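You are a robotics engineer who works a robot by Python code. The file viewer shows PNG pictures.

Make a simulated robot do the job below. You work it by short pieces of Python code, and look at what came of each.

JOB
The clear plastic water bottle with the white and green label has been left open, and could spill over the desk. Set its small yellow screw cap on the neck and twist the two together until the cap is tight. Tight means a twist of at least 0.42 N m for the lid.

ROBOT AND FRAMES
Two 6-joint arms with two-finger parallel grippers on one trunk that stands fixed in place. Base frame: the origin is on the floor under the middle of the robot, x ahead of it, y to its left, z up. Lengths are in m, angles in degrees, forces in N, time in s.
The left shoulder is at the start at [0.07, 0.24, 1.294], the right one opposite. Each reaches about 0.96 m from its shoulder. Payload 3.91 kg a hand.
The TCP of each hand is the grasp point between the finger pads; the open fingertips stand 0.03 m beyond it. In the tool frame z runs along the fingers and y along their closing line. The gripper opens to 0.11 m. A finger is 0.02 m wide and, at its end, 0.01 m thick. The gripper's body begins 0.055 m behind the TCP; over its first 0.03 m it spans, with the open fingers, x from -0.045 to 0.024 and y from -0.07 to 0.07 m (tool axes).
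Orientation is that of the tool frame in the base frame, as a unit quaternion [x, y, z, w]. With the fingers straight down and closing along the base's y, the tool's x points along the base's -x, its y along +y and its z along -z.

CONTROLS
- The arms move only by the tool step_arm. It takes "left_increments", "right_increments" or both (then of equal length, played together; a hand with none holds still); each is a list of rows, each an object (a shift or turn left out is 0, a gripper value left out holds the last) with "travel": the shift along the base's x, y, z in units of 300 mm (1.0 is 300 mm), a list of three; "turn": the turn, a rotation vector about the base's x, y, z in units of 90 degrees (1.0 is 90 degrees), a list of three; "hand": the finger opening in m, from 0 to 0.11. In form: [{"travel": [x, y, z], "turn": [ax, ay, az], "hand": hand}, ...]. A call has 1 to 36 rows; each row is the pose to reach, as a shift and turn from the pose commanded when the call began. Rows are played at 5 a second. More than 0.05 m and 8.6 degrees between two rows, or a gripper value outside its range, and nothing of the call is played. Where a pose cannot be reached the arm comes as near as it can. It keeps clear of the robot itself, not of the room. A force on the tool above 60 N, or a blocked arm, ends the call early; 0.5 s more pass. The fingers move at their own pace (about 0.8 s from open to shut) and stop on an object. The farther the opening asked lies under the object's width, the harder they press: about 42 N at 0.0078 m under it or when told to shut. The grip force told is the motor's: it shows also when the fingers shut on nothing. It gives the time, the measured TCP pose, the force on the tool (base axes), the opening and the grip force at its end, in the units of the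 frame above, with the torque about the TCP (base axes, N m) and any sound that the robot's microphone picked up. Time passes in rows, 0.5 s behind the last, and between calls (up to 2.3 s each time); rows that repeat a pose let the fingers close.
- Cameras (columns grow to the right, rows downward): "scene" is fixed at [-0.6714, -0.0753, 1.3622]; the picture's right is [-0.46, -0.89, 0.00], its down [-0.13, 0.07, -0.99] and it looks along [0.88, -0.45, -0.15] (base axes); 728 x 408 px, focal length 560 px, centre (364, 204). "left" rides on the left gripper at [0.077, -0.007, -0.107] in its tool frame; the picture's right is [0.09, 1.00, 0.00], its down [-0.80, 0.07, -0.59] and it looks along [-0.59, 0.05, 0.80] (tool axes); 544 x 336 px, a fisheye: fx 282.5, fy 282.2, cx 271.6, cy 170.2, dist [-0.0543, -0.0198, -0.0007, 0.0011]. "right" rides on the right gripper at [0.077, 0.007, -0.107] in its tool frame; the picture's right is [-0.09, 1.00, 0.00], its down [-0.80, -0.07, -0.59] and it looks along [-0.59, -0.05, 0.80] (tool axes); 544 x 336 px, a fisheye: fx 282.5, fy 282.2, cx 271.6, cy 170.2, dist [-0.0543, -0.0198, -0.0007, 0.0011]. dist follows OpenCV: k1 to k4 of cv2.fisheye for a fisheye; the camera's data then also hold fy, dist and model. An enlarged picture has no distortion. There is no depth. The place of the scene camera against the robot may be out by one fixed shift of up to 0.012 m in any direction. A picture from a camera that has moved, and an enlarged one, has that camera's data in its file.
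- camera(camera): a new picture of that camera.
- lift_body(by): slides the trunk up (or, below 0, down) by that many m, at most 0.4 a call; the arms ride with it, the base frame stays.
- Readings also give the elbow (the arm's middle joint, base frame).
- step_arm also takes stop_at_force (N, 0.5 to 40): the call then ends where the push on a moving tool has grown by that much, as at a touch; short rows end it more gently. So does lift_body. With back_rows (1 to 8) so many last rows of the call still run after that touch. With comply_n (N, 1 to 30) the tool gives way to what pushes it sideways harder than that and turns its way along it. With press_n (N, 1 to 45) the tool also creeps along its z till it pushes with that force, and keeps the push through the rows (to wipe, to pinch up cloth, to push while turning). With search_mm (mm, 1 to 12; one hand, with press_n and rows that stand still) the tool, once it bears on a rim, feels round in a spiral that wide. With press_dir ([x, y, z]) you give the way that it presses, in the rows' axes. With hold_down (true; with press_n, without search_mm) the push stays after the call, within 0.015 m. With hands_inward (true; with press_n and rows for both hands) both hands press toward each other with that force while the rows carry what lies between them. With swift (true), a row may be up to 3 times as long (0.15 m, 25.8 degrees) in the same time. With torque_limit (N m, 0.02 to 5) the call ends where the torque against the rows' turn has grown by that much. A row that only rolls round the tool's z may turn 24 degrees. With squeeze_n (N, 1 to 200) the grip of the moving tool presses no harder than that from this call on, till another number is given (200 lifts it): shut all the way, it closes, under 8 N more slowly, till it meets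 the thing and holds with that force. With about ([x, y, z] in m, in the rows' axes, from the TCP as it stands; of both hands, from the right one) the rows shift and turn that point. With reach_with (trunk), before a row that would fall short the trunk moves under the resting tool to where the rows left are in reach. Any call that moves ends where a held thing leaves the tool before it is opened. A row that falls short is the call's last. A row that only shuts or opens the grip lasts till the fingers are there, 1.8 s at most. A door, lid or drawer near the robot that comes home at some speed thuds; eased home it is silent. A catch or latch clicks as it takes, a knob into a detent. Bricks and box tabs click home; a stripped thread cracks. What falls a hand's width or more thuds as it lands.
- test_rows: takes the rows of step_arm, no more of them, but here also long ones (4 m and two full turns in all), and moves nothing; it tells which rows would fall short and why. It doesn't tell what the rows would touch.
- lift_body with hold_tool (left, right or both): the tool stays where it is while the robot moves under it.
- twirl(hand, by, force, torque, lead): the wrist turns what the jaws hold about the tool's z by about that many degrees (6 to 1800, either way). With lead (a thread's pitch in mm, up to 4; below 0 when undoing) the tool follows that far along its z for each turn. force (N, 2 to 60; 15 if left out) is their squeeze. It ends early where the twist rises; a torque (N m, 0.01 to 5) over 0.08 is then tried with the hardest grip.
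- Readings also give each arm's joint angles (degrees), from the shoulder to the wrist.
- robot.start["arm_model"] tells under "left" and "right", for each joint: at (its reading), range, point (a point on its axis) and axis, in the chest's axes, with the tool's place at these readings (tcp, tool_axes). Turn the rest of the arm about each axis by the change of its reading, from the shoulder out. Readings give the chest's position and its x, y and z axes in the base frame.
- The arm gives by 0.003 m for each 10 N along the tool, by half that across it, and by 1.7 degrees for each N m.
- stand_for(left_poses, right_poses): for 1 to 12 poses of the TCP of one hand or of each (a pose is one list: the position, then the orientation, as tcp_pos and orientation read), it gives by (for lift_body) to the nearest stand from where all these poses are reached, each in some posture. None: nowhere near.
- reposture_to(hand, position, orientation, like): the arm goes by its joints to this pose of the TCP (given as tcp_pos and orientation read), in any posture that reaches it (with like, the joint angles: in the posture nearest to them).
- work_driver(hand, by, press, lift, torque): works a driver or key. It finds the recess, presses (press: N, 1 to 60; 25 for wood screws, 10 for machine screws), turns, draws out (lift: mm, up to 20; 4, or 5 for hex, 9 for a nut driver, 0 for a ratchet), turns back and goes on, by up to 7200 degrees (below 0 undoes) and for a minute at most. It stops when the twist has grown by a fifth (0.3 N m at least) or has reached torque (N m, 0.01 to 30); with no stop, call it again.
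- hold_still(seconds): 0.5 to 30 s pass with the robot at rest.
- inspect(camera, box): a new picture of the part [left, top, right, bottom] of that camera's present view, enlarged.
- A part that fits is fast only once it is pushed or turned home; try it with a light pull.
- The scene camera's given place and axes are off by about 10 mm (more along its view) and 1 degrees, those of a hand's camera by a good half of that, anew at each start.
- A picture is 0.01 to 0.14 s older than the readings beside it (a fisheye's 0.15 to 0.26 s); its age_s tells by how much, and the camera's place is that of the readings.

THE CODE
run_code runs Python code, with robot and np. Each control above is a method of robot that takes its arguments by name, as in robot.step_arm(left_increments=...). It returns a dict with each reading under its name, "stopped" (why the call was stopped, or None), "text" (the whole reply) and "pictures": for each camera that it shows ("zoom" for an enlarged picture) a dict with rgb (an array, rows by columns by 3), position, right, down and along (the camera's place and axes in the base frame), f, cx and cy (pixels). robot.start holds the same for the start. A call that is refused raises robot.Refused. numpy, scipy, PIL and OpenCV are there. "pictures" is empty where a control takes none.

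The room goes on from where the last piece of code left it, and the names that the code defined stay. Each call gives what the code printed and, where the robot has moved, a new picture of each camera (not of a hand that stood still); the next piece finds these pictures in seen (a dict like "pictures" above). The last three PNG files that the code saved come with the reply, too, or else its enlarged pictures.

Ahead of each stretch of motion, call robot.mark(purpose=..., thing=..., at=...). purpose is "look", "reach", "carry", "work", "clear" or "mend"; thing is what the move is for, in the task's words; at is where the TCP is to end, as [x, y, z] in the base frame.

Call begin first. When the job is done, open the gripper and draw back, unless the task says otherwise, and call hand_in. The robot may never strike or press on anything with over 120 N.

Request:
begin()

```text
The code runs in /workdir/runs/start0.
clock: 0.0
left_tcp_pos: [0.4514, 0.377, 1.2117]
left_orientation: [0.0, 1.0, 0.0, 0.001]
left_force: [-0.2, -0.5, -0.1]
left_ft_torque: [0.0, -0.01, 0.03]
left_finger_gap: 0.11
left_finger_force: 0.1
left_joint angles: [-14.4, 145.2, 0.0, 120.8, 135.2, -51.5, 21.9]
left_elbow: [0.1746, 0.4755, 1.6131]
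right_tcp_pos: [0.2976, -0.403, 1.3387]
right_orientation: [0.0, 1.0, 0.0, 0.0]
right_force: [-0.9, -0.5, -0.5]
right_ft_torque: [0.0, 0.02, -0.02]
right_finger_gap: 0.1099
right_finger_force: 0.1
right_joint angles: [27.7, 122.6, 0.0, 130.0, 131.7, -92.8, 32.9]
right_elbow: [-0.0174, -0.5844, 1.5011]
trunk travel left (down, up): [-0.789, 0.151]
chest position: [0.0025, -0.0009, 1.294]
chest axes: [[1.0, 0.0, -0.0016], [0.0, 1.0, 0.0003], [0.0016, -0.0003, 1.0]]
at 0 s; pictures: scene, right, left
```

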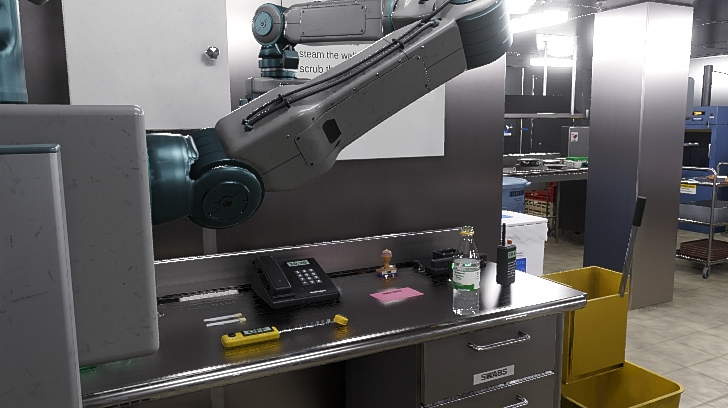

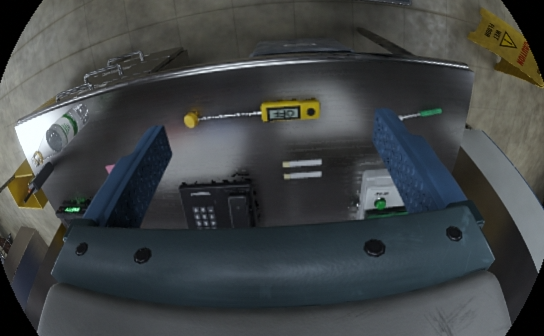

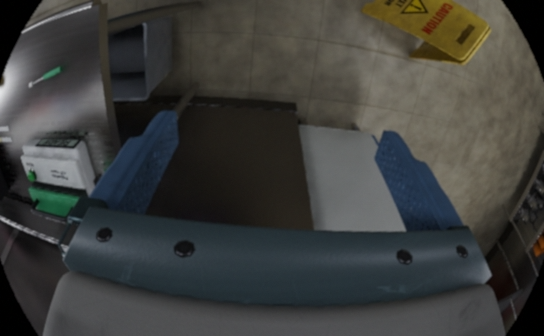

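```python
print(robot.start.keys())
for k,v in robot.start['pictures'].items():
    print(k,{a:(b if a!='rgb' else b.shape) for a,b in v.items()})
print(robot.start['arm_model'])
from PIL import Image
def insp(cam,box,name):
    r=robot.inspect(camera=cam,box=box)
    z=r['pictures']['zoom']
    Image.fromarray(z['rgb']).save(name)
    print(name,{a:(b if a!='rgb' else b.shape) for a,b in z.items()})
    return z
z1=insp('scene',[420,210,540,330],'a.png')
z2=insp('scene',[300,290,380,350],'b.png')
z3=insp('right',[150,90,240,150],'c.png')
```

```text
dict_keys(['stopped', 'text', 'clock', 'left_tcp_pos', 'left_orientation', 'left_force', 'left_ft_torque', 'left_finger_gap', 'left_finger_force', 'left_joint angles', 'left_elbow', 'right_tcp_pos', 'right_orientation', 'right_force', 'right_ft_torque', 'right_finger_gap', 'right_finger_force', 'right_joint angles', 'right_elbow', 'trunk travel left (down, up)', 'chest position', 'chest axes', 'pictures', 'arm_model'])
scene {'position': array([-0.6714, -0.0753,  1.3622]), 'right': array([-0.4555, -0.8903,  0.    ]), 'down': array([-0.13  ,  0.0665, -0.9893]), 'along': array([ 0.8807, -0.4506, -0.146 ]), 'f': 560.5, 'cx': 364.0, 'cy': 204.0, 'age_s': 0.035, 'rgb': (408, 728, 3)}
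right {'position': array([ 0.2192, -0.3945,  1.4465]), 'right': array([8.780e-02, 9.961e-01, 2.000e-04]), 'down': array([ 0.8018, -0.0708,  0.5934]), 'along': array([ 0.5912, -0.0519, -0.8049]), 'f': 282.5, 'cx': 271.6, 'cy': 170.2, 'fy': 282.2, 'dist': array([-0.0543, -0.0198, -0.0007,  0.0011]), 'model': 'fisheye', 'age_s': 0.182, 'rgb': (336, 544, 3)}
left {'position': array([0.3731, 0.3711, 1.3184]), 'right': array([-0.086 ,  0.9963, -0.001 ]), 'down': array([0.8015, 0.0697, 0.594 ]), 'along': array([ 0.5919,  0.0503, -0.8045]), 'f': 282.5, 'cx': 271.6, 'cy': 170.2, 'fy': 282.2, 'dist': array([-0.0543, -0.0198, -0.0007,  0.0011]), 'model': 'fisheye', 'age_s': 0.174, 'rgb': (336, 544, 3)}
{'left': {'at': [-14.41, 145.24, 0.0, 120.81, 135.18, -51.55, 21.89], 'range': [[-66.0, 170.0], [-23.0, 147.0], [0.0, 0.0], [2.0, 144.0], [-164.0, 164.0], [-115.0, 115.0], [-172.0, 172.0]], 'point': [[0.068, 0.1662, 0.0007], [0.068, 0.2404, 0.0007], [0.0929, 0.3106, 0.0986], [0.1706, 0.4743, 0.3221], [0.2679, 0.4504, 0.2618], [0.4462, 0.3789, 0.11], [0.4463, 0.3789, 0.055]], 'axis': [[0.0, -1.0, 0.0003], [0.9689, -0.0001, -0.2473], [0.0, 0.0, 0.0], [-0.141, 0.8214, -0.5527], [-0.7281, 0.2922, 0.6201], [-0.3729, -0.9279, -0.0005], [-0.0023, 0.0004, 1.0]], 'slides': [False, False, False, False, False, False, False], 'tcp': [0.4466, 0.3788, -0.08], 'tool_axes': [[-1.0, 0.0, -0.0023], [0.0, 1.0, -0.0004], [0.0023, -0.0004, -1.0]]}, 'right': {'at': [27.72, 122.65, 0.0, 130.05, 131.7, -92.76, 32.85], 'range': [[-66.0, 170.0], [-23.0, 147.0], [0.0, 0.0], [2.0, 144.0], [-164.0, 164.0], [-115.0, 115.0], [-172.0, 172.0]], 'point': [[0.068, -0.1654, 0.0009], [0.068, -0.2396, 0.0009], [0.037, -0.3431, 0.0596], [-0.0175, -0.5847, 0.206], [0.0866, -0.5352, 0.225], [0.292, -0.4025, 0.2373], [0.2922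, -0.4026, 0.1823]], 'axis': [[0.0, -1.0, 0.0003], [-0.8845, -0.0002, -0.4666], [0.0, 0.0, 0.0], [-0.3929, 0.5397, 0.7446], [0.839, 0.5418, 0.05], [0.5424, -0.8401, 0.0017], [0.0024, -0.0005, -1.0]], 'slides': [False, False, False, False, False, False, False], 'tcp': [0.2925, -0.4026, 0.0473], 'tool_axes': [[-1.0, 0.0001, -0.0024], [0.0001, 1.0, -0.0005], [0.0024, -0.0005, -1.0]]}}
a.png {'position': array([-0.6714, -0.0753,  1.3622]), 'right': array([-0.4555, -0.8903,  0.    ]), 'down': array([-0.13  ,  0.0665, -0.9893]), 'along': array([ 0.8807, -0.4506, -0.146 ]), 'f': 1905.7, 'cx': -30.4, 'cy': -20.4, 'age_s': 0.035, 'rgb': (408, 728, 3)}
b.png {'position': array([-0.6714, -0.0753,  1.3622]), 'right': array([-0.4555, -0.8903,  0.    ]), 'down': array([-0.13  ,  0.0665, -0.9893]), 'along': array([ 0.8807, -0.4506, -0.146 ]), 'f': 3811.3, 'cx': 527.2, 'cy': -584.8, 'age_s': 0.035, 'rgb': (408, 728, 3)}
c.png {'position': array([ 0.2192, -0.3945,  1.4465]), 'right': array([8.780e-02, 9.961e-01, 2.000e-04]), 'down': array([ 0.8018, -0.0708,  0.5934]), 'along': array([ 0.5912, -0.0519, -0.8049]), 'f': 1469.2, 'cx': 709.4, 'cy': 558.9, 'age_s': 0.182, 'rgb': (544, 544, 3)}
at 0 s; pictures: a.png, b.png, c.png
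```

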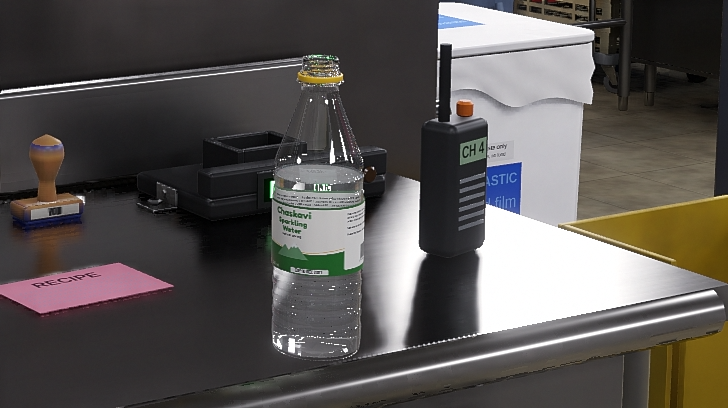

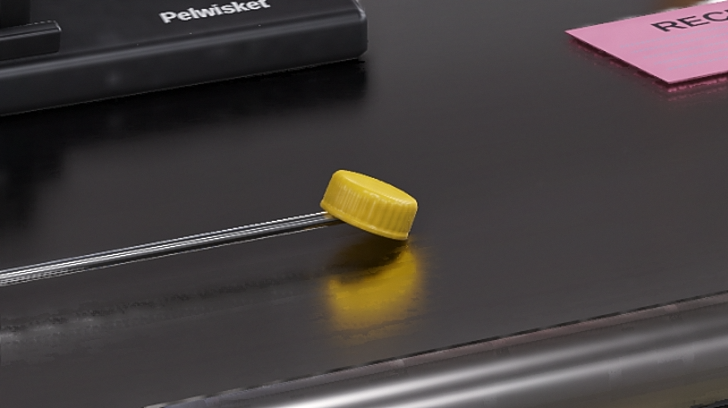

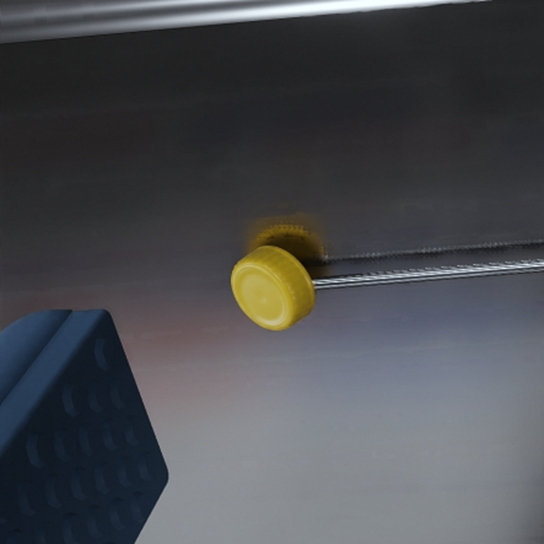

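```python
import cv2
def ray(p,u,v):
    if p.get('model')=='fisheye':
        K=np.array([[p['f'],0,p['cx']],[0,p['fy'],p['cy']],[0,0,1.]])
        xy=cv2.fisheye.undistortPoints(np.array([[[u,v]]],float),K,np.array(p['dist'],float))[0,0]
    else:
        xy=[(u-p['cx'])/p['f'],(v-p['cy'])/p.get('fy',p['f'])]
    d=p['right']*xy[0]+p['down']*xy[1]+p['along']
    return np.array(p['position'],float),d/np.linalg.norm(d)
def proj(p,X):
    d=np.array(X,float)-p['position']
    c=np.array([d@p['right'],d@p['down'],d@p['along']])
    if p.get('model')=='fisheye':
        r=np.hypot(c[0],c[1]);th=np.arctan2(r,c[2]);k=p['dist']
        td=th*(1+k[0]*th**2+k[1]*th**4+k[2]*th**6+k[3]*th**8)
        return np.array([p['cx']+p['f']*td*c[0]/r,p['cy']+p['fy']*td*c[1]/r])
    return np.array([p['cx']+p['f']*c[0]/c[2],p['cy']+p['f']*c[1]/c[2]])
def tri(*rays):
    A=np.zeros((3,3));b=np.zeros(3)
    for o,d in rays:
        M=np.eye(3)-np.outer(d,d);A+=M;b+=M@o
    X=np.linalg.solve(A,b)
    return X,[np.linalg.norm(np.cross(X-o,d)) for o,d in rays]
def onz(r,z):
    o,d=r;return o+d*(z-o[2])/d[2]
S0=robot.start['pictures']
print(tri(ray(z2,369,205),ray(z3,273,288)))
z4=insp('right',[10,90,110,190],'a.png')
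z5=insp('right',[175,105,207,137],'c.png')
z6=insp('scene',[448,218,488,248],'b.png')
```

```text
(array([ 0.46600683, -0.59457855,  0.90464384]), [np.float64(0.001751644782784929), np.float64(0.0017516447827847792)])
a.png {'position': array([ 0.2192, -0.3945,  1.4465]), 'right': array([8.780e-02, 9.961e-01, 2.000e-04]), 'down': array([ 0.8018, -0.0708,  0.5934]), 'along': array([ 0.5912, -0.0519, -0.8049]), 'f': 524.2, 'cx': 891.3, 'cy': 377.6, 'age_s': 0.182, 'rgb': (544, 544, 3)}
c.png {'position': array([ 0.2192, -0.3945,  1.4465]), 'right': array([8.780e-02, 9.961e-01, 2.000e-04]), 'down': array([ 0.8018, -0.0708,  0.5934]), 'along': array([ 0.5912, -0.0519, -0.8049]), 'f': 2029.4, 'cx': 882.4, 'cy': 646.0, 'age_s': 0.182, 'rgb': (544, 544, 3)}
b.png {'position': array([-0.6714, -0.0753,  1.3622]), 'right': array([-0.4555, -0.8903,  0.    ]), 'down': array([-0.13  ,  0.0665, -0.9893]), 'along': array([ 0.8807, -0.4506, -0.146 ]), 'f': 7622.6, 'cx': -1050.4, 'cy': -190.4, 'age_s': 0.035, 'rgb': (408, 728, 3)}
at 0 s; pictures: a.png, c.png, b.png
```

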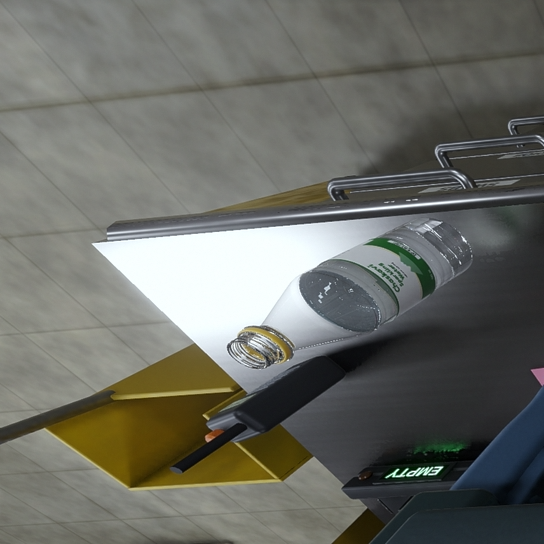

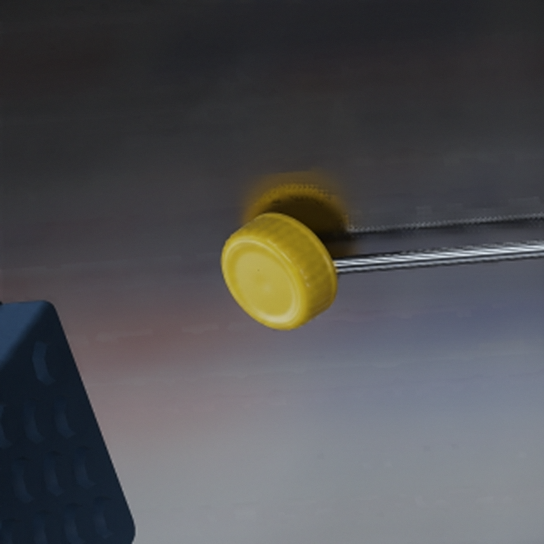

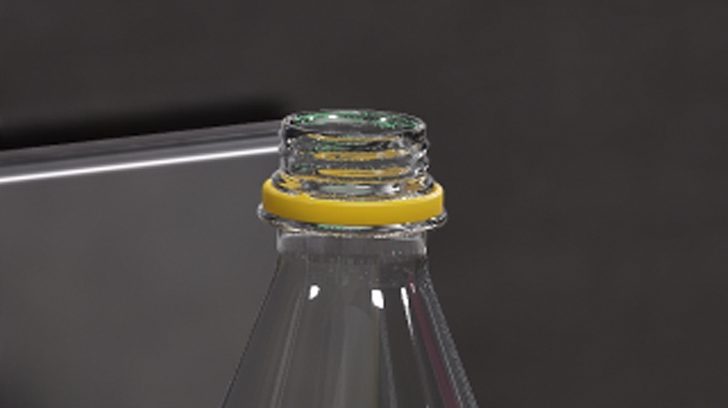

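```python
top,e=tri(ray(z6,353,122),ray(z4,247,353));print('top',top,e)
ring,e=tri(ray(z6,353,200),ray(z4,266,344));print('ring',ring,e)
base,e=tri(ray(z1,316,342),ray(z4,437,250));print('base',base,e)
d=(top-z6['position'])@z6['along'];print(d,'neck',147/z6['f']*d,'ring',182/z6['f']*d,'body',92/z1['f']*d)
cap=np.array([0.466,-0.5946,0.9046]);d=(cap-z2['position'])@z2['along'];print('cap',93/z2['f']*d, 40/z2['f']*d)
# desk corner
print('corner',tri(ray(z1,727,283),ray(z4,93,243)))
print('antenna',tri(ray(z1,445,45),ray(z4,175,469)))
print('walkie knob',tri(ray(z1,465,103),ray(z4,210,437)))
for u,v in [(316,342),(316,273),(318,190),(318,170),(320,85),(320,58)]:
    o,dd=ray(z1,u,v); t=(top[:2]-o[:2])@dd[:2]/(dd[:2]@dd[:2]);print(u,v,o+t*dd)
z7=insp('right',[10,100,200,230],'a.png')
z8=insp('scene',[200,200,620,400],'b.png')
z9=insp('scene',[325,305,357,337],'c.png')
```

```text
top [ 0.39829869 -0.90355708  1.11132421] [np.float64(0.0017884621654410623), np.float64(0.0017884621654407895)]
ring [ 0.3996002  -0.90478143  1.09660758] [np.float64(0.0014434314737941903), np.float64(0.0014434314737940992)]
base [ 0.40416507 -0.91115122  0.89808439] [np.float64(0.0015181417696094087), np.float64(0.0015181417696092279)]
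1.3519241435170462 neck 0.026071530592843097 ring 0.03227903787685336 body 0.06526579272895432
cap 0.031782813076902894 0.013670027129850706
corner (array([ 0.36299741, -1.28360522,  0.8989344 ]), [np.float64(0.0013052345292020933), np.float64(0.001305234529202116)])
antenna (array([ 0.53997512, -1.14124988,  1.07740001]), [np.float64(0.0013803412211683354), np.float64(0.0013803412211681257)])
walkie knob (array([ 0.54413007, -1.16862228,  1.02401022]), [np.float64(0.0007063531805818286), np.float64(0.000706353180581773)])
316 342 [ 0.3975502  -0.90452196  0.9002518 ]
316 273 [ 0.39837833 -0.9034542   0.95195179]
318 190 [ 0.39849892 -0.90329835  1.01349143]
318 170 [ 0.39873512 -0.90299282  1.02818501]
320 85 [ 0.3988757  -0.90281079  1.09019064]
320 58 [ 0.39919064 -0.90240256  1.10970005]
a.png {'position': array([ 0.2192, -0.3945,  1.4465]), 'right': array([8.780e-02, 9.961e-01, 2.000e-04]), 'down': array([ 0.8018, -0.0708,  0.5934]), 'along': array([ 0.5912, -0.0519, -0.8049]), 'f': 387.6, 'cx': 644.6, 'cy': 286.1, 'age_s': 0.182, 'rgb': (544, 544, 3)}
b.png {'position': array([-0.6714, -0.0753,  1.3622]), 'right': array([-0.4555, -0.8903,  0.    ]), 'down': array([-0.13  ,  0.0665, -0.9893]), 'along': array([ 0.8807, -0.4506, -0.146 ]), 'f': 971.5, 'cx': 284.3, 'cy': 54.4, 'age_s': 0.035, 'rgb': (408, 728, 3)}
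c.png {'position': array([-0.6714, -0.0753,  1.3622]), 'right': array([-0.4555, -0.8903,  0.    ]), 'down': array([-0.13  ,  0.0665, -0.9893]), 'along': array([ 0.8807, -0.4506, -0.146 ]), 'f': 7146.2, 'cx': 657.2, 'cy': -1287.8, 'age_s': 0.035, 'rgb': (408, 728, 3)}
at 0 s; pictures: a.png, b.png, c.png
```

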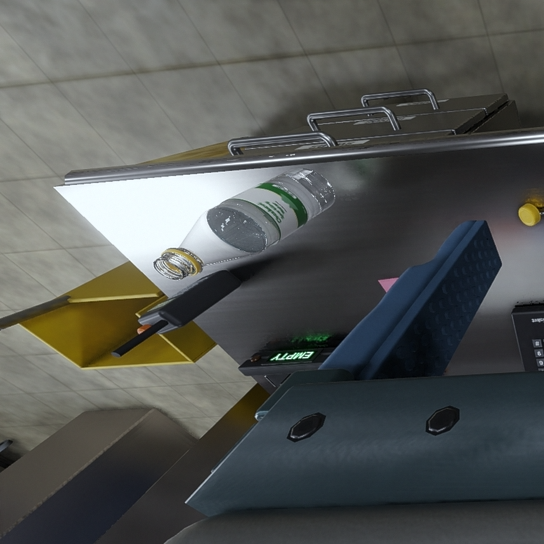

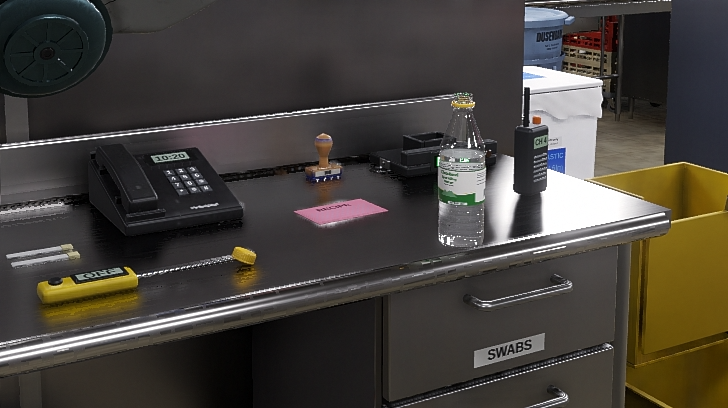

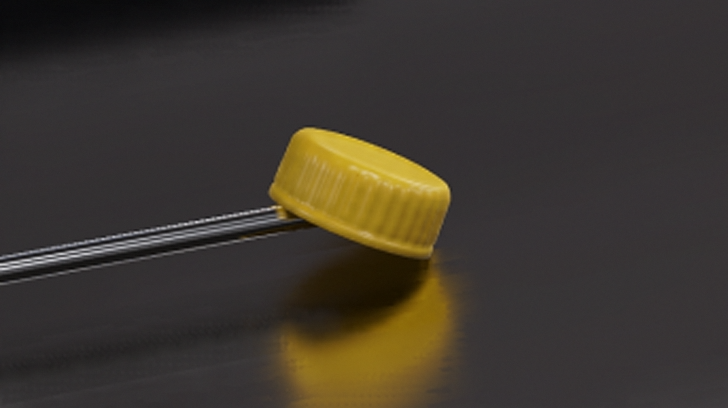

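```python
from scipy.spatial.transform import Rotation as R, Slerp
def projN(p,X):
    d=np.asarray(X,float)-p['position']
    c=np.stack([d@p['right'],d@p['down'],d@p['along']],-1)
    if p.get('model')=='fisheye':
        r=np.hypot(c[...,0],c[...,1])+1e-12;th=np.arctan2(r,c[...,2]);k=p['dist']
        td=th*(1+k[0]*th**2+k[1]*th**4+k[2]*th**6+k[3]*th**8)
        return np.stack([p['cx']+p['f']*td*c[...,0]/r,p['cy']+p['fy']*td*c[...,1]/r],-1)
    return np.stack([p['cx']+p['f']*c[...,0]/c[...,2],p['cy']+p['f']*c[...,1]/c[...,2]],-1)
def ortho(p,z,x0,x1,y0,y1,res=0.0012):
    xs=np.arange(x1,x0,-res);ys=np.arange(y1,y0,-res)
    X=np.stack(list(np.meshgrid(xs,ys,indexing='ij'))+[np.full((len(xs),len(ys)),z)],-1)
    uv=projN(p,X).astype(np.float32)
    im=cv2.remap(p['rgb'],uv[...,0],uv[...,1],cv2.INTER_CUBIC).copy()
    for x in np.arange(np.ceil(x0*10)/10,x1,0.1):
        r=int((x1-x)/res);cv2.line(im,(0,r),(im.shape[1],r),(255,80,80),1);cv2.putText(im,'%.1f'%x,(2,r-2),0,0.45,(255,255,0),1)
    for y in np.arange(np.ceil(y0*10)/10,y1,0.1):
        c=int((y1-y)/res);cv2.line(im,(c,0),(c,im.shape[0]),(255,80,80),1);cv2.putText(im,'%.1f'%y,(c+2,12),0,0.45,(255,255,0),1)
    return im
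Image.fromarray(ortho(S0['right'],0.897,0.2,0.9,-1.1,0.2)).save('a.png')
_=insp('left',[0,0,330,260],'b.png')
_=insp('right',[340,40,544,280],'c.png')
Rd=R.from_quat([0,1,0,0])
def down(psi): return R.from_euler('z',psi,degrees=True)*Rd
def side(az,tilt):
    a=np.radians(az);t=np.radians(tilt)
    z=np.array([np.cos(a)*np.cos(t),np.sin(a)*np.cos(t),-np.sin(t)])
    x=np.array([np.cos(a)*np.sin(t),np.sin(a)*np.sin(t),np.cos(t)])
    return R.from_matrix(np.stack([x,np.cross(z,x),z],1))
def pose(p,r): return [float(a) for a in p]+[float(a) for a in r.as_quat()]
print(robot.stand_for(right_poses=[pose([0.4,-0.905,1.12],down(55)),pose([0.4,-0.905,1.19],down(55)),pose([0.466,-0.6,0.93],down(70))])['text'])
print(robot.stand_for(left_poses=[pose([0.4,-0.905,0.98],side(-74,0))])['text'])
print(robot.stand_for(left_poses=[pose([0.466,-0.595,0.93],down(-70))])['text'])
for y in (-0.25,-0.4,-0.5):
    print(y,robot.stand_for(left_poses=[pose([0.42,y,0.98],side(-60,15))])['text'])
```

```text
b.png {'position': array([0.3731, 0.3711, 1.3184]), 'right': array([-0.086 ,  0.9963, -0.001 ]), 'down': array([0.8015, 0.0697, 0.594 ]), 'along': array([ 0.5919,  0.0503, -0.8045]), 'f': 126.8, 'cx': 271.8, 'cy': 271.8, 'age_s': 0.174, 'rgb': (544, 544, 3)}
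c.png {'position': array([ 0.2192, -0.3945,  1.4465]), 'right': array([8.780e-02, 9.961e-01, 2.000e-04]), 'down': array([ 0.8018, -0.0708,  0.5934]), 'along': array([ 0.5912, -0.0519, -0.8049]), 'f': 126.8, 'cx': 271.8, 'cy': 271.8, 'age_s': 0.182, 'rgb': (544, 544, 3)}
by: None
by: None
by: None
-0.25 by: None
-0.4 by: None
-0.5 by: None
at 0 s; pictures: scene, a.png, b.png, c.png
```

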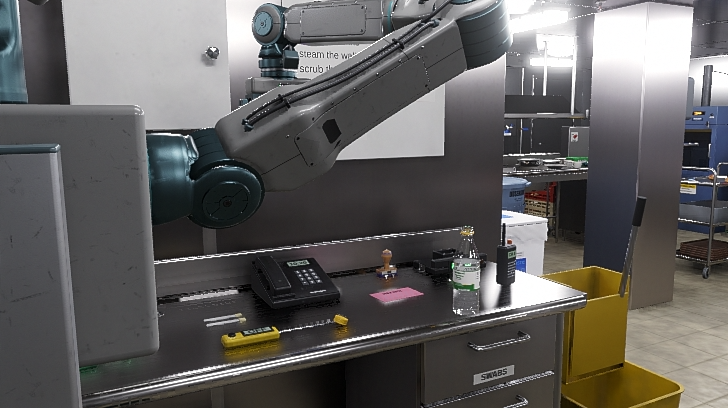

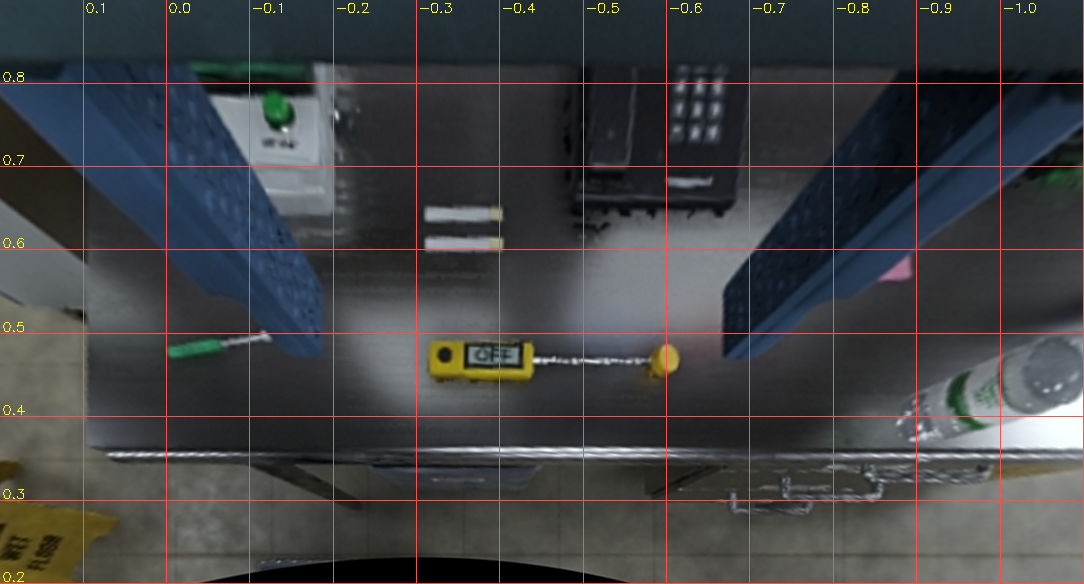

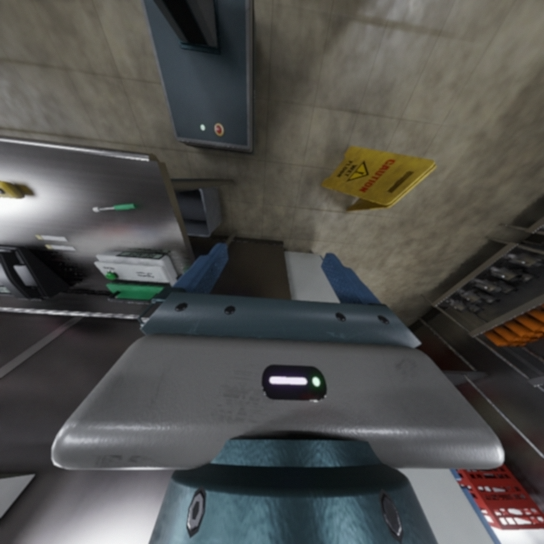

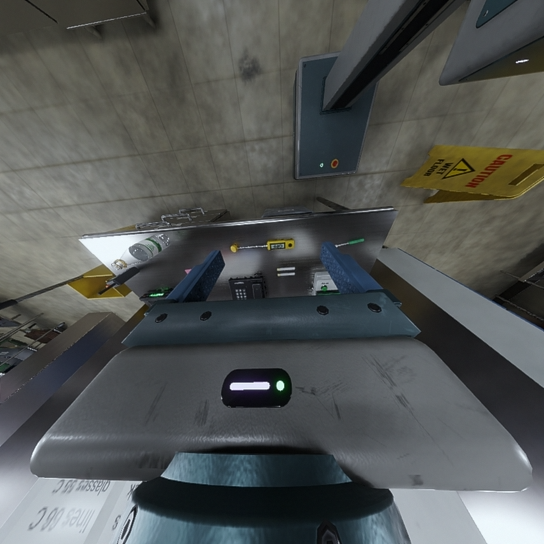

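```python
from scipy.optimize import least_squares
AM=robot.start['arm_model']
CH=np.array(robot.start['chest position']);CA=np.array(robot.start['chest axes'])
def rotm(ax,a):
    x,y,z=ax;K=np.array([[0,-z,y],[z,0,-x],[-y,x,0]]);return np.eye(3)+np.sin(a)*K+(1-np.cos(a))*K@K
def fk(h,q,dz=0):
    m=AM[h];Rm=np.eye(3);t=np.zeros(3);pts=[]
    for i in range(7):
        p=np.array(m['point'][i]);pts.append(Rm@p+t)
        ax=np.array(m['axis'][i])
        if np.linalg.norm(ax)<.5: continue
        Ri=rotm(ax/np.linalg.norm(ax),np.radians(q[i]-m['at'][i]))
        t=Rm@(p-Ri@p)+t;Rm=Rm@Ri
    P=Rm@np.array(m['tcp'])+t;T=Rm@np.array(m['tool_axes']).T
    o=CH+[0,0,dz]
    return CA.T@P+o,CA.T@T,[CA.T@p+o for p in pts]
IDX=[0,1,3,4,5,6]
def ik(h,p,r,q0,dz=0):
    m=AM[h];lo=np.array([m['range'][i][0] for i in IDX]);hi=np.array([m['range'][i][1] for i in IDX])
    Rt=r.as_matrix()
    def f(x):
        q=np.zeros(7);q[IDX]=x;P,T,_=fk(h,q,dz)
        return np.r_[P-p,0.2*R.from_matrix(T@Rt.T).as_rotvec()]
    s=least_squares(f,np.clip(np.array(q0,float)[IDX],lo+.01,hi-.01),bounds=(lo,hi),x_scale=30,max_nfev=60)
    q=np.zeros(7);q[IDX]=s.x
    return q,np.linalg.norm(s.fun)
rng=np.random.default_rng(0)
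def ikall(h,p,r,dz=0,n=10):
    m=AM[h];out=[];best=None
    for k in range(n):
        q0=m['at'] if k==0 else [rng.uniform(a,b) for a,b in m['range']]
        q,e=ik(h,np.array(p),r,q0,dz)
        if best is None or e<best[1]:best=(q,e)
        if e<1e-3 and not any(np.abs(q-o).max()<3 for o in out): out.append(q)
    return out,best
np.set_printoptions(precision=4,suppress=True,linewidth=160)
print(fk('right',AM['right']['at'])[:2])
for p,r in [([0.4,-0.905,1.12],down(55)),([0.4,-0.905,1.19],down(55)),([0.466,-0.6,0.93],down(70)),([0.42,-0.25,1.13],down(70))]:
    print(p,ikall('right',p,r), robot.stand_for(right_poses=[pose(p,r)])['text'])
for y in (-0.1,-0.25,-0.4):
    print(y,ikall('left',[0.42,y,0.98],side(-60,15)))
```

```text
(array([ 0.2951, -0.4035,  1.3407]), array([[-1.    ,  0.0001,  0.0008],
       [ 0.0001,  1.    , -0.0002],
       [-0.0008, -0.0002, -1.    ]]))
[0.4, -0.905, 1.12] ([array([  49.9186,   69.9619,    0.    ,   37.6013,   39.2337, -106.9732, -106.1012]), array([-44.6575, 110.0514,   0.    ,  37.5639, -43.4356,  76.4032,  74.9887]), array([  49.9441,   69.9657,    0.    ,   37.5876, -140.7905,  106.9926,   73.8813])], (array([  49.9186,   69.9619,    0.    ,   37.6013,   39.2337, -106.9732, -106.1012]), np.float64(1.570805243072593e-13))) by: None
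[0.4, -0.905, 1.19] ([array([  66.494 ,   68.0183,    0.    ,   34.8968,   23.8277, -113.707 , -111.1709]), array([ -37.4918,  111.9837,    0.    ,   34.9087,  132.2825,  -83.981 , -104.8817]), array([-37.5256, 111.9947,   0.    ,  34.8598, -47.6848,  84.011 ,  75.0864])], (array([ -37.4918,  111.9837,    0.    ,   34.9087,  132.2825,  -83.981 , -104.8817]), np.float64(1.9384989065288033e-12))) by: None
[0.466, -0.6, 0.93] ([array([  4.5321,  60.2468,   0.    ,  92.5221,  60.4425, -95.7725, -67.8025]), array([-52.2104, 119.7642,   0.    ,  92.4999, -63.1418,  36.6115, 113.6389])], (array([  4.5321,  60.2468,   0.    ,  92.5221,  60.4425, -95.7725, -67.8025]), np.float64(9.880078908563366e-15))) by: 0.0
[0.42, -0.25, 1.13] ([], (array([-22.2541, 147.    ,   0.    , 136.3438, 128.9759, -23.5104, -36.2056]), np.float64(0.06340183777226364))) by: None
-0.1 ([], (array([  -9.9425,  -23.    ,    0.    ,  116.1198, -123.9301,   82.8913,  -72.4338]), np.float64(0.0754040030247595)))
-0.25 ([], (array([   0.5307,  -23.    ,    0.    ,   92.8703, -112.9205,   83.2066,  -84.018 ]), np.float64(0.18874467227025363)))
-0.4 ([], (array([  21.7453,  -23.    ,    0.    ,   48.2464,  -99.3759,   79.9645, -107.5608]), np.float64(0.2950124621266265)))
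at 0 s; pictures: scene
```

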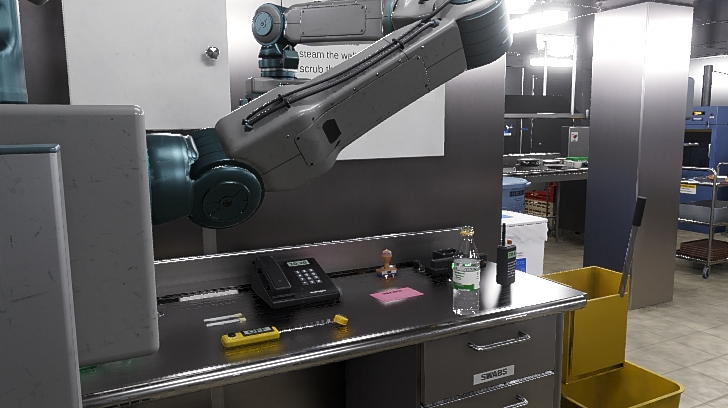

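```python
ST={'left':dict(p=np.array(robot.start['left_tcp_pos']),r=R.from_quat(robot.start['left_orientation'])),
    'right':dict(p=np.array(robot.start['right_tcp_pos']),r=R.from_quat(robot.start['right_orientation']))}
def row(h,p,r,g=None):
    d={'travel':[float(a) for a in (np.array(p)-ST[h]['p'])/0.3],'turn':[float(a) for a in (r*ST[h]['r'].inv()).as_rotvec(degrees=True)/90]}
    if g is not None:d['hand']=float(g)
    return d
for psi in (0,55,-60):
    print(psi,robot.test_rows(right_increments=[row('right',[0.4,-0.905,1.2],down(psi)),row('right',[0.4,-0.905,1.12],down(psi))])['text'])
for y in (-0.7,-0.75,-0.8,-0.85,-0.9):
    print(y,[robot.stand_for(right_poses=[pose([0.4,y,1.12],down(psi))])['text'] for psi in (-60,0,55)])
for az in (-90,-70,-45,-20,0):
    print(az,[robot.stand_for(right_poses=[pose([0.4,-0.905,0.99],side(az,t))])['text'] for t in (0,20,40)])
```

```text
0 right hand would fall short: row 1, 2 (row 1: joint 5 at its end (1 is at the shoulder); short by 0.479 m and 0.0 degrees; another posture of the arm reaches the last pose; with reach_with the robot looks for a place from which the rows are in reach)
55 right hand would fall short: row 1, 2 (row 1: joint 5 at its end (1 is at the shoulder); short by 0.479 m and 50.0 degrees; another posture of the arm reaches the last pose; with reach_with the robot looks for a place from which the rows are in reach)
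-60 right hand would fall short: row 1, 2 (row 1: joint 5 at its end (1 is at the shoulder); short by 0.479 m and 54.0 degrees; another posture of the arm reaches the last pose; with reach_with the robot looks for a place from which the rows are in reach)
-0.7 ['by: -0.2', 'by: -0.2', 'by: -0.2']
-0.75 ['by: -0.2', 'by: -0.2', 'by: -0.2']
-0.8 ['by: -0.1', 'by: -0.1', 'by: -0.1']
-0.85 ['by: 0.0', 'by: 0.0', 'by: 0.0']
-0.9 ['by: None', 'by: None', 'by: None']
-90 ['by: -0.1', 'by: 0.0', 'by: 0.0']
-70 ['by: 0.0', 'by: -0.5', 'by: 0.1']
-45 ['by: 0.0', 'by: 0.1', 'by: 0.1']
-20 ['by: 0.0', 'by: 0.1', 'by: 0.1']
0 ['by: None', 'by: 0.0', 'by: -0.4']
at 0 s; pictures: scene
```

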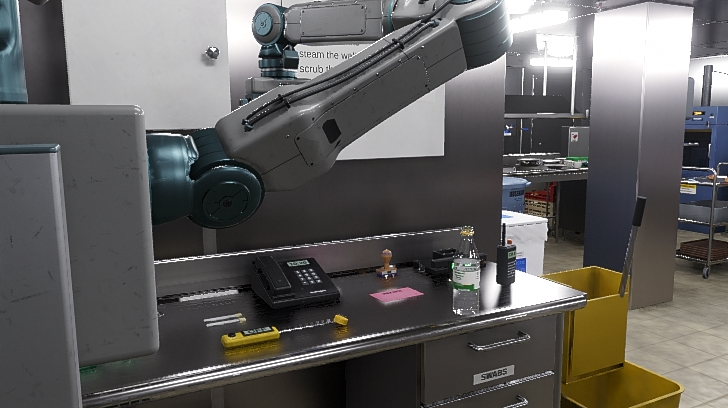

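```python
def trace(h,wps,q0,dz=0,n=6,pr=True):
    q=np.array(q0,float);out=[]
    for (p0,r0),(p1,r1) in zip(wps[:-1],wps[1:]):
        rv=(r1*r0.inv()).as_rotvec()
        for s in np.linspace(0,1,n+1)[1:]:
            p=np.array(p0)+(np.array(p1)-p0)*s;r=R.from_rotvec(rv*s)*r0
            q,e=ik(h,p,r,q,dz);out.append((q,e))
            if pr:print(p.round(3),q.round(0),round(e,4),'elbow',fk(h,q,dz)[2][3].round(2))
        if pr:print()
    return out
def tilted(n,psi):
    n=np.array(n,float);n/=np.linalg.norm(n);ax=np.cross([0,0,1],n);s=np.linalg.norm(ax)
    return R.from_rotvec(ax/s*np.arcsin(s))*down(psi) if s>1e-9 else down(psi)
n0=np.array([0,-0.35,0.937])
rc=tilted(n0,70)
wps=[(ST['right']['p'],ST['right']['r']),(cap+n0*0.1,rc),(cap+n0*0.025,rc),(cap+n0*0.1,rc),(np.array([0.4,-0.905,1.18]),down(70))]
o=trace('right',wps,AM['right']['at'])
print(robot.test_rows(right_increments=[row('right',p,r) for p,r in wps[1:]])['text'])
o=trace('right',[wps[0],(np.array([0.4,-0.905,1.2]),down(0))],AM['right']['at'],n=10)
```

```text
[ 0.326 -0.441  1.282] [  35.   90.    0.  128.  115. -115.   33.] 0.0093 elbow [ 0.09 -0.65  1.31]
[ 0.354 -0.479  1.225] [  22.   90.    0.  122.  107. -109.   12.] 0.0328 elbow [ 0.09 -0.65  1.3 ]
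[ 0.382 -0.516  1.168] [  11.   90.    0.  113.  103. -101.  -11.] 0.0414 elbow [ 0.09 -0.65  1.3 ]
[ 0.41  -0.554  1.112] [  0.  90.   0. 102. 103. -91. -34.] 0.0337 elbow [ 0.09 -0.65  1.29]
[ 0.438 -0.592  1.055] [ -9.  90.   0.  93. 107. -81. -58.] 0.0104 elbow [ 0.09 -0.65  1.29]
[ 0.466 -0.63   0.998] [  9.  68.   0.  80.  88. -98. -76.] 0.0 elbow [ 0.11 -0.62  1.15]

[ 0.466 -0.625  0.987] [  9.  67.   0.  81.  87. -98. -76.] 0.0 elbow [ 0.11 -0.62  1.14]
[ 0.466 -0.621  0.975] [  8.  66.   0.  81.  86. -97. -77.] 0.0 elbow [ 0.11 -0.62  1.13]
[ 0.466 -0.616  0.963] [  7.  65.   0.  81.  85. -96. -77.] 0.0 elbow [ 0.11 -0.61  1.13]
[ 0.466 -0.612  0.951] [  7.  64.   0.  81.  84. -96. -77.] 0.0 elbow [ 0.11 -0.61  1.12]
[ 0.466 -0.608  0.94 ] [  7.  63.   0.  81.  83. -95. -77.] 0.0 elbow [ 0.11 -0.61  1.11]
[ 0.466 -0.603  0.928] [  6.  62.   0.  81.  81. -95. -77.] 0.0 elbow [ 0.11 -0.6   1.1 ]

[ 0.466 -0.608  0.94 ] [  7.  63.   0.  81.  83. -95. -77.] 0.0 elbow [ 0.11 -0.61  1.11]
[ 0.466 -0.612  0.951] [  7.  64.   0.  81.  84. -96. -77.] 0.0 elbow [ 0.11 -0.61  1.12]
[ 0.466 -0.616  0.963] [  7.  65.   0.  81.  85. -96. -77.] 0.0 elbow [ 0.11 -0.61  1.13]
[ 0.466 -0.621  0.975] [  8.  66.   0.  81.  86. -97. -77.] 0.0 elbow [ 0.11 -0.62  1.13]
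[ 0.466 -0.625  0.987] [  9.  67.   0.  81.  87. -98. -76.] 0.0 elbow [ 0.11 -0.62  1.14]
[ 0.466 -0.63   0.998] [  9.  68.   0.  80.  88. -98. -76.] 0.0 elbow [ 0.11 -0.62  1.15]

[ 0.455 -0.676  1.029] [  9.  73.   0.  77.  89. -99. -81.] 0.0 elbow [ 0.11 -0.63  1.18]
[ 0.444 -0.721  1.059] [  11.   77.    0.   72.   87. -101.  -86.] 0.0 elbow [ 0.11 -0.64  1.21]
[ 0.433 -0.767  1.089] [  17.   77.    0.   66.   81. -105.  -92.] 0.0 elbow [ 0.12 -0.64  1.22]
[ 0.422 -0.813  1.119] [  28.   76.    0.   59.   69. -110. -100.] 0.0 elbow [ 0.14 -0.64  1.21]
[ 0.411 -0.859  1.15 ] [  43.   72.    0.   49.   51. -114. -111.] 0.0 elbow [ 0.17 -0.63  1.22]
[ 0.4   -0.905  1.18 ] [  64.   68.    0.   36.   26. -113. -125.] 0.0 elbow [ 0.21 -0.62  1.25]

right hand would fall short: row 1, 2, 3, 4 (row 1: joint 5 at its end (1 is at the shoulder); short by 0.389 m and 63.0 degrees; another posture of the arm reaches the last pose; with reach_with the robot looks for a place from which the rows are in reach)
[ 0.308 -0.453  1.325] [  37.   98.    0.  126.  120. -115.   40.] 0.0008 elbow [ 0.05 -0.65  1.35]
[ 0.318 -0.503  1.311] [  31.  100.    0.  119.  114. -115.   31.] 0.0234 elbow [ 0.05 -0.64  1.37]
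[ 0.328 -0.554  1.297] [  25.  101.    0.  111.  109. -115.   22.] 0.0403 elbow [ 0.06 -0.64  1.37]
[ 0.339 -0.604  1.283] [  21.  100.    0.  102.  104. -115.   12.] 0.0494 elbow [ 0.06 -0.64  1.37]
[ 0.349 -0.654  1.269] [  18.   98.    0.   92.   99. -115.    2.] 0.0494 elbow [ 0.07 -0.65  1.36]
[ 0.359 -0.704  1.255] [  18.   96.    0.   83.   94. -115.   -8.] 0.0411 elbow [ 0.08 -0.65  1.34]
[ 0.369 -0.754  1.242] [  21.   92.    0.   74.   86. -115.  -17.] 0.0267 elbow [ 0.08 -0.65  1.31]
[ 0.38  -0.805  1.228] [  21.   90.    0.   67.   81. -111.  -25.] 0.0089 elbow [ 0.09 -0.65  1.3 ]
[ 0.39  -0.855  1.214] [  38.   80.    0.   58.   60. -115.  -36.] 0.0058 elbow [ 0.13 -0.64  1.25]
[ 0.4   -0.905  1.2  ] [  69.   68.    0.   34.   21. -114.  -57.] 0.0 elbow [ 0.22 -0.62  1.26]
at 0 s; pictures: scene
```

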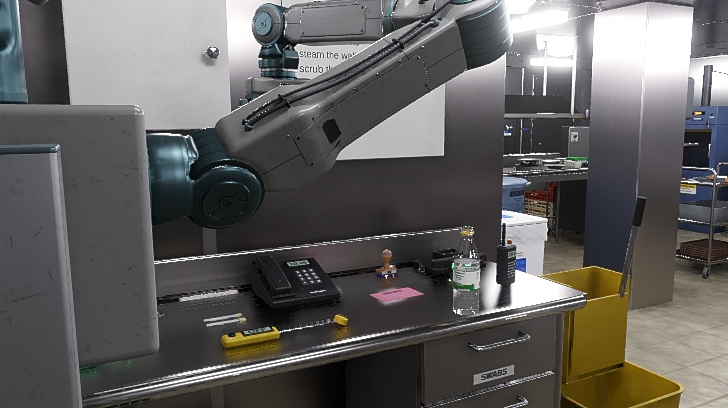

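```python
def basis(n):
    n=np.array(n,float);n=n/np.linalg.norm(n);a=np.cross([0,1,0],n);a/=np.linalg.norm(a);return a,np.cross(n,a),n
TH=np.linspace(0,2*np.pi,120,endpoint=False)
def circ(c,n,r):
    a,b,n=basis(n);return np.array(c)+r*(np.outer(np.cos(TH),a)+np.outer(np.sin(TH),b))
def capmodel(c,n,r,h,rl):
    n=np.array(n)/np.linalg.norm(n)
    return [circ(c-n*h/2,n,rl),circ(c-n*(h/2-0.0012),n,rl),circ(c+n*(h/2-0.0018),n,r),circ(c+n*(h/2-0.0005),n,r-0.0006),circ(c+n*h/2,n,r-0.0018)]
def yellow(p,vmin,smin=120):
    hsv=cv2.cvtColor(p['rgb'],cv2.COLOR_RGB2HSV)
    m=((hsv[...,0]>18)&(hsv[...,0]<35)&(hsv[...,1]>smin)&(hsv[...,2]>vmin)).astype(np.uint8)
    return cv2.morphologyEx(m,cv2.MORPH_OPEN,np.ones((3,3),np.uint8))
def comp(m,u,v):
    n,l=cv2.connectedComponents(m);ys,xs=np.nonzero(l==l[v,u]);return np.stack([xs,ys],1).astype(float)
DIRS=np.stack([np.cos(TH),np.sin(TH)],1)
def supp(P): return (P@DIRS.T).max(0)
m9=yellow(z9,105);m9[260:]=0
m5=yellow(z5,85);m5[:212]=0
P9=comp(m9,360,160);P5=comp(m5,260,280)
def f(x):
    n=[x[3],x[4],1];M=np.vstack(capmodel(x[:3],n,x[5],x[6],x[7]))
    return np.r_[supp(projN(z9,M)+[0,x[8]])-supp(P9),supp(projN(z5,M))-supp(P5)]
s=least_squares(f,np.r_[cap,0,-0.37,0.015,0.014,0.0155,0],x_scale=[.001]*3+[.05,.05,.001,.001,.001,5],loss='soft_l1')
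x=s.x;print(x,np.abs(s.fun).mean());ncap=np.array([x[3],x[4],1]);ncap/=np.linalg.norm(ncap);print(ncap,np.degrees(np.arccos(ncap[2])))
capfit=x.copy()
def draw(p,curves,name,col=(255,0,0),off=(0,0)):
    im=p['rgb'].copy()
    for c in curves:
        cv2.polylines(im,[((projN(p,c)+off)*16).astype(np.int32)],True,col,1,cv2.LINE_AA,4)
    Image.fromarray(im).save(name)
draw(z9,capmodel(x[:3],ncap,*x[5:8])[::2],'a.png',off=(0,x[8]));draw(z5,capmodel(x[:3],ncap,*x[5:8])[::2],'b.png')
zf0=insp('right',[130,80,420,220],'c.png')
```

```text
[  0.4741  -0.6      0.8879  -0.0476  -0.3658   0.0162   0.0115   0.0165 -73.4145] 1.741588205906578
[-0.0447 -0.3432  0.9382] 20.24848938546075
c.png {'position': array([ 0.2192, -0.3945,  1.4465]), 'right': array([0.0878, 0.9961, 0.0002]), 'down': array([ 0.8018, -0.0708,  0.5934]), 'along': array([ 0.5912, -0.0519, -0.8049]), 'f': 449.2, 'cx': 263.6, 'cy': 311.7, 'age_s': 0.182, 'rgb': (544, 544, 3)}
at 0 s; pictures: a.png, b.png, c.png
```

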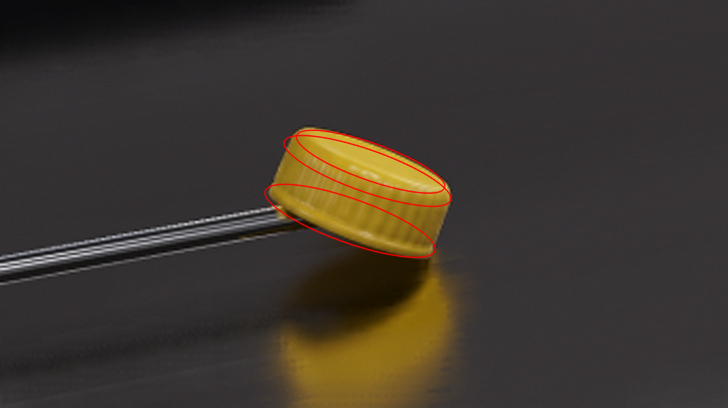

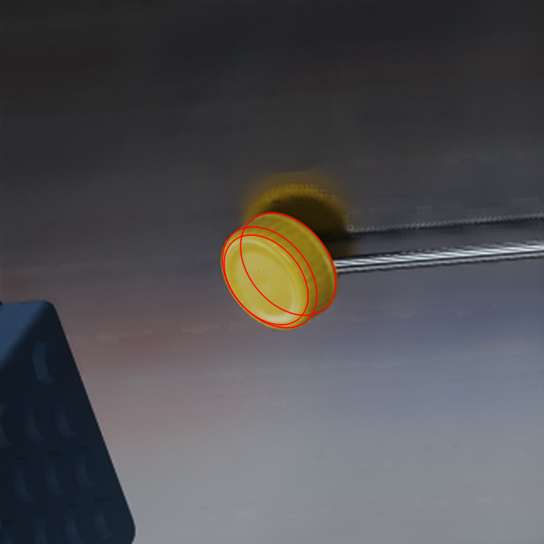

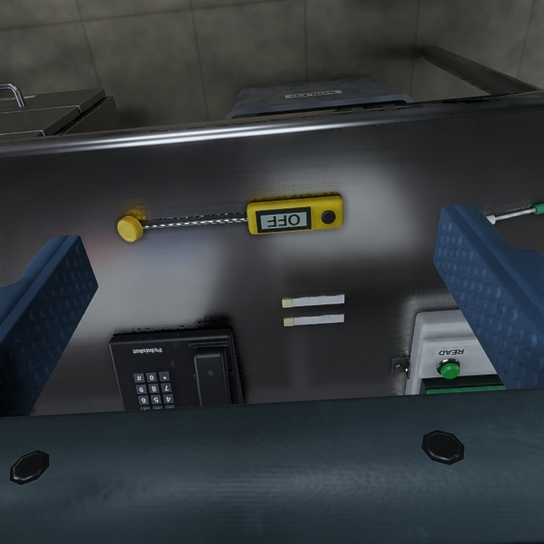

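```python
from scipy.interpolate import CubicSpline
def bez(P,s):
    P=[np.array(p,float) for p in P]
    while len(P)>1:P=[a+(b-a)*s for a,b in zip(P[:-1],P[1:])]
    return P[0]
def path(h,ctrl,r1,n,p0=None,r0=None,rs=(0,1)):
    p0=ST[h]['p'] if p0 is None else p0;r0=ST[h]['r'] if r0 is None else r0
    rv=(r1*r0.inv()).as_rotvec();out=[]
    for t in np.linspace(0,1,n+1)[1:]:
        s=0.25*t+0.75*(3*t*t-2*t**3)
        u=np.clip((s-rs[0])/(rs[1]-rs[0]),0,1)
        out.append((bez([p0]+list(ctrl),s),R.from_rotvec(rv*u)*r0))
    return out
def check(h,pp,q0,dz=0):
    q=np.array(q0,float)
    for p,r in pp:
        q,e=ik(h,p,r,q,dz);print(p.round(3),q.round(0),round(e,4),fk(h,q,dz)[2][3].round(2))
    return q
ncap=np.array([-0.035,-0.35,0.936]);ncap/=np.linalg.norm(ncap)
rc=tilted(ncap,84)
hov=cap+ncap*0.095
pp=path('right',[[0.46,-0.45,1.27],hov+ncap*0.08+[0.05,0.04,0],hov],rc,18)
qh=check('right',pp,AM['right']['at'])
print(robot.test_rows(right_increments=[row('right',p,r) for p,r in pp])['text'])
pp2=path('right',[cap+ncap*0.13+[0.02,0,0],[0.56,-0.72,1.19],[0.44,-0.88,1.21],[0.4,-0.905,1.18]],down(55),17,p0=cap+ncap*0.025,r0=rc)
check('right',pp2,qh)
print(robot.test_rows(right_increments=[row('right',p,r) for p,r in pp+pp2+[([0.4,-0.905,1.12],down(55))]])['text'])
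```

```text
[ 0.307 -0.406  1.334] [ 25. 123.   0. 129. 130. -91.  31.] 0.0 [-0.01 -0.59  1.5 ]
[ 0.323 -0.412  1.327] [ 23. 122.   0. 128. 129. -89.  27.] 0.0 [ 0.01 -0.59  1.5 ]
[ 0.342 -0.42   1.315] [ 20. 120.   0. 126. 126. -88.  23.] 0.0 [ 0.02 -0.6   1.49]
[ 0.363 -0.431  1.3  ] [ 17. 118.   0. 124. 123. -86.  17.] 0.0 [ 0.03 -0.6   1.48]
[ 0.385 -0.446  1.28 ] [ 13. 114.   0. 121. 119. -85.  11.] 0.0 [ 0.05 -0.61  1.46]
[ 0.407 -0.464  1.256] [ 10. 111.   0. 118. 116. -84.   3.] 0.0 [ 0.06 -0.62  1.44]
[ 0.427 -0.484  1.229] [  7. 107.   0. 115. 112. -83.  -6.] 0.0 [ 0.08 -0.63  1.41]
[ 0.445 -0.506  1.199] [  4. 103.   0. 111. 110. -81. -16.] 0.0 [ 0.08 -0.64  1.39]
[ 0.459 -0.529  1.168] [ -1. 102.   0. 106. 109. -78. -27.] 0.0 [ 0.09 -0.64  1.38]
[ 0.469 -0.55   1.137] [ -7. 102.   0. 102. 111. -74. -39.] 0.0 [ 0.1  -0.64  1.37]
[ 0.476 -0.571  1.107] [-13. 103.   0.  97. 115. -69. -51.] 0.0 [ 0.11 -0.64  1.38]
[ 0.479 -0.588  1.08 ] [-20. 105.   0.  93. 120. -64. -63.] 0.0 [ 0.13 -0.64  1.39]
[ 0.479 -0.602  1.055] [-26. 106.   0.  90. 125. -61. -75.] 0.0 [ 0.14 -0.63  1.39]
[ 0.477 -0.613  1.035] [-31. 108.   0.  87. 131. -59. -86.] 0.0 [ 0.15 -0.63  1.39]
[ 0.474 -0.62   1.019] [-35. 109.   0.  84. 135. -58. -94.] 0.0 [ 0.16 -0.63  1.39]
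[ 0.469 -0.625  1.007] [ -38.  109.    0.   83.  137.  -57. -101.] 0.0 [ 0.17 -0.63  1.39]
[ 0.465 -0.627  0.998] [ -40.  109.    0.   82.  139.  -57. -105.] 0.0 [ 0.17 -0.63  1.38]
[ 0.463 -0.628  0.994] [ -40.  109.    0.   82.  140.  -57. -108.] 0.0 [ 0.17 -0.63  1.38]
every row is in reach
[ 0.467 -0.607  0.937] [ -54.  116.    0.   82.  154.  -46. -116.] 0.0 [ 0.23 -0.61  1.38]
[ 0.47  -0.613  0.952] [ -51.  115.    0.   82.  150.  -47. -112.] 0.0 [ 0.22 -0.61  1.39]
[ 0.475 -0.622  0.973] [ -47.  114.    0.   82.  146.  -50. -108.] 0.0 [ 0.21 -0.62  1.39]
[ 0.482 -0.635  0.999] [ -43.  113.    0.   80.  142.  -54. -104.] 0.0 [ 0.2  -0.62  1.4 ]
[ 0.489 -0.652  1.03 ] [ -40.  113.    0.   78.  140.  -58. -101.] 0.0 [ 0.19 -0.62  1.41]
[ 0.495 -0.674  1.062] [-37. 114.   0.  75. 139. -63. -99.] 0.0 [ 0.19 -0.62  1.41]
[ 0.498 -0.699  1.094] [-35. 114.   0.  70. 138. -67. -98.] 0.0 [ 0.18 -0.61  1.42]
[ 0.497 -0.729  1.124] [-34. 115.   0.  65. 138. -72. -99.] 0.0 [ 0.18 -0.61  1.43]
[ 0.491 -0.76   1.149] [ -34.  116.    0.   59.  138.  -75. -100.] 0.0 [ 0.19 -0.61  1.43]
[ 0.48  -0.792  1.168] [ -35.  116.    0.   53.  138.  -79. -101.] 0.0 [ 0.19 -0.61  1.43]
[ 0.466 -0.822  1.181] [ -36.  116.    0.   48.  138.  -81. -103.] 0.0 [ 0.19 -0.61  1.43]
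[ 0.45  -0.849  1.188] [ -37.  115.    0.   42.  138.  -83. -105.] 0.0 [ 0.19 -0.61  1.42]
[ 0.435 -0.87   1.19 ] [ -39.  114.    0.   39.  137.  -84. -106.] 0.0 [ 0.19 -0.61  1.41]
[ 0.421 -0.886  1.189] [ -39.  114.    0.   36.  136.  -84. -106.] 0.0 [ 0.19 -0.62  1.41]
[ 0.411 -0.897  1.186] [ -39.  113.    0.   35.  135.  -84. -106.] 0.0 [ 0.19 -0.62  1.41]
[ 0.404 -0.902  1.183] [ -39.  112.    0.   35.  134.  -83. -105.] 0.0 [ 0.18 -0.62  1.4 ]
[ 0.4   -0.905  1.18 ] [ -38.  112.    0.   36.  132.  -83. -105.] 0.0 [ 0.18 -0.62  1.4 ]
every row is in reach
at 0 s; pictures: scene
```

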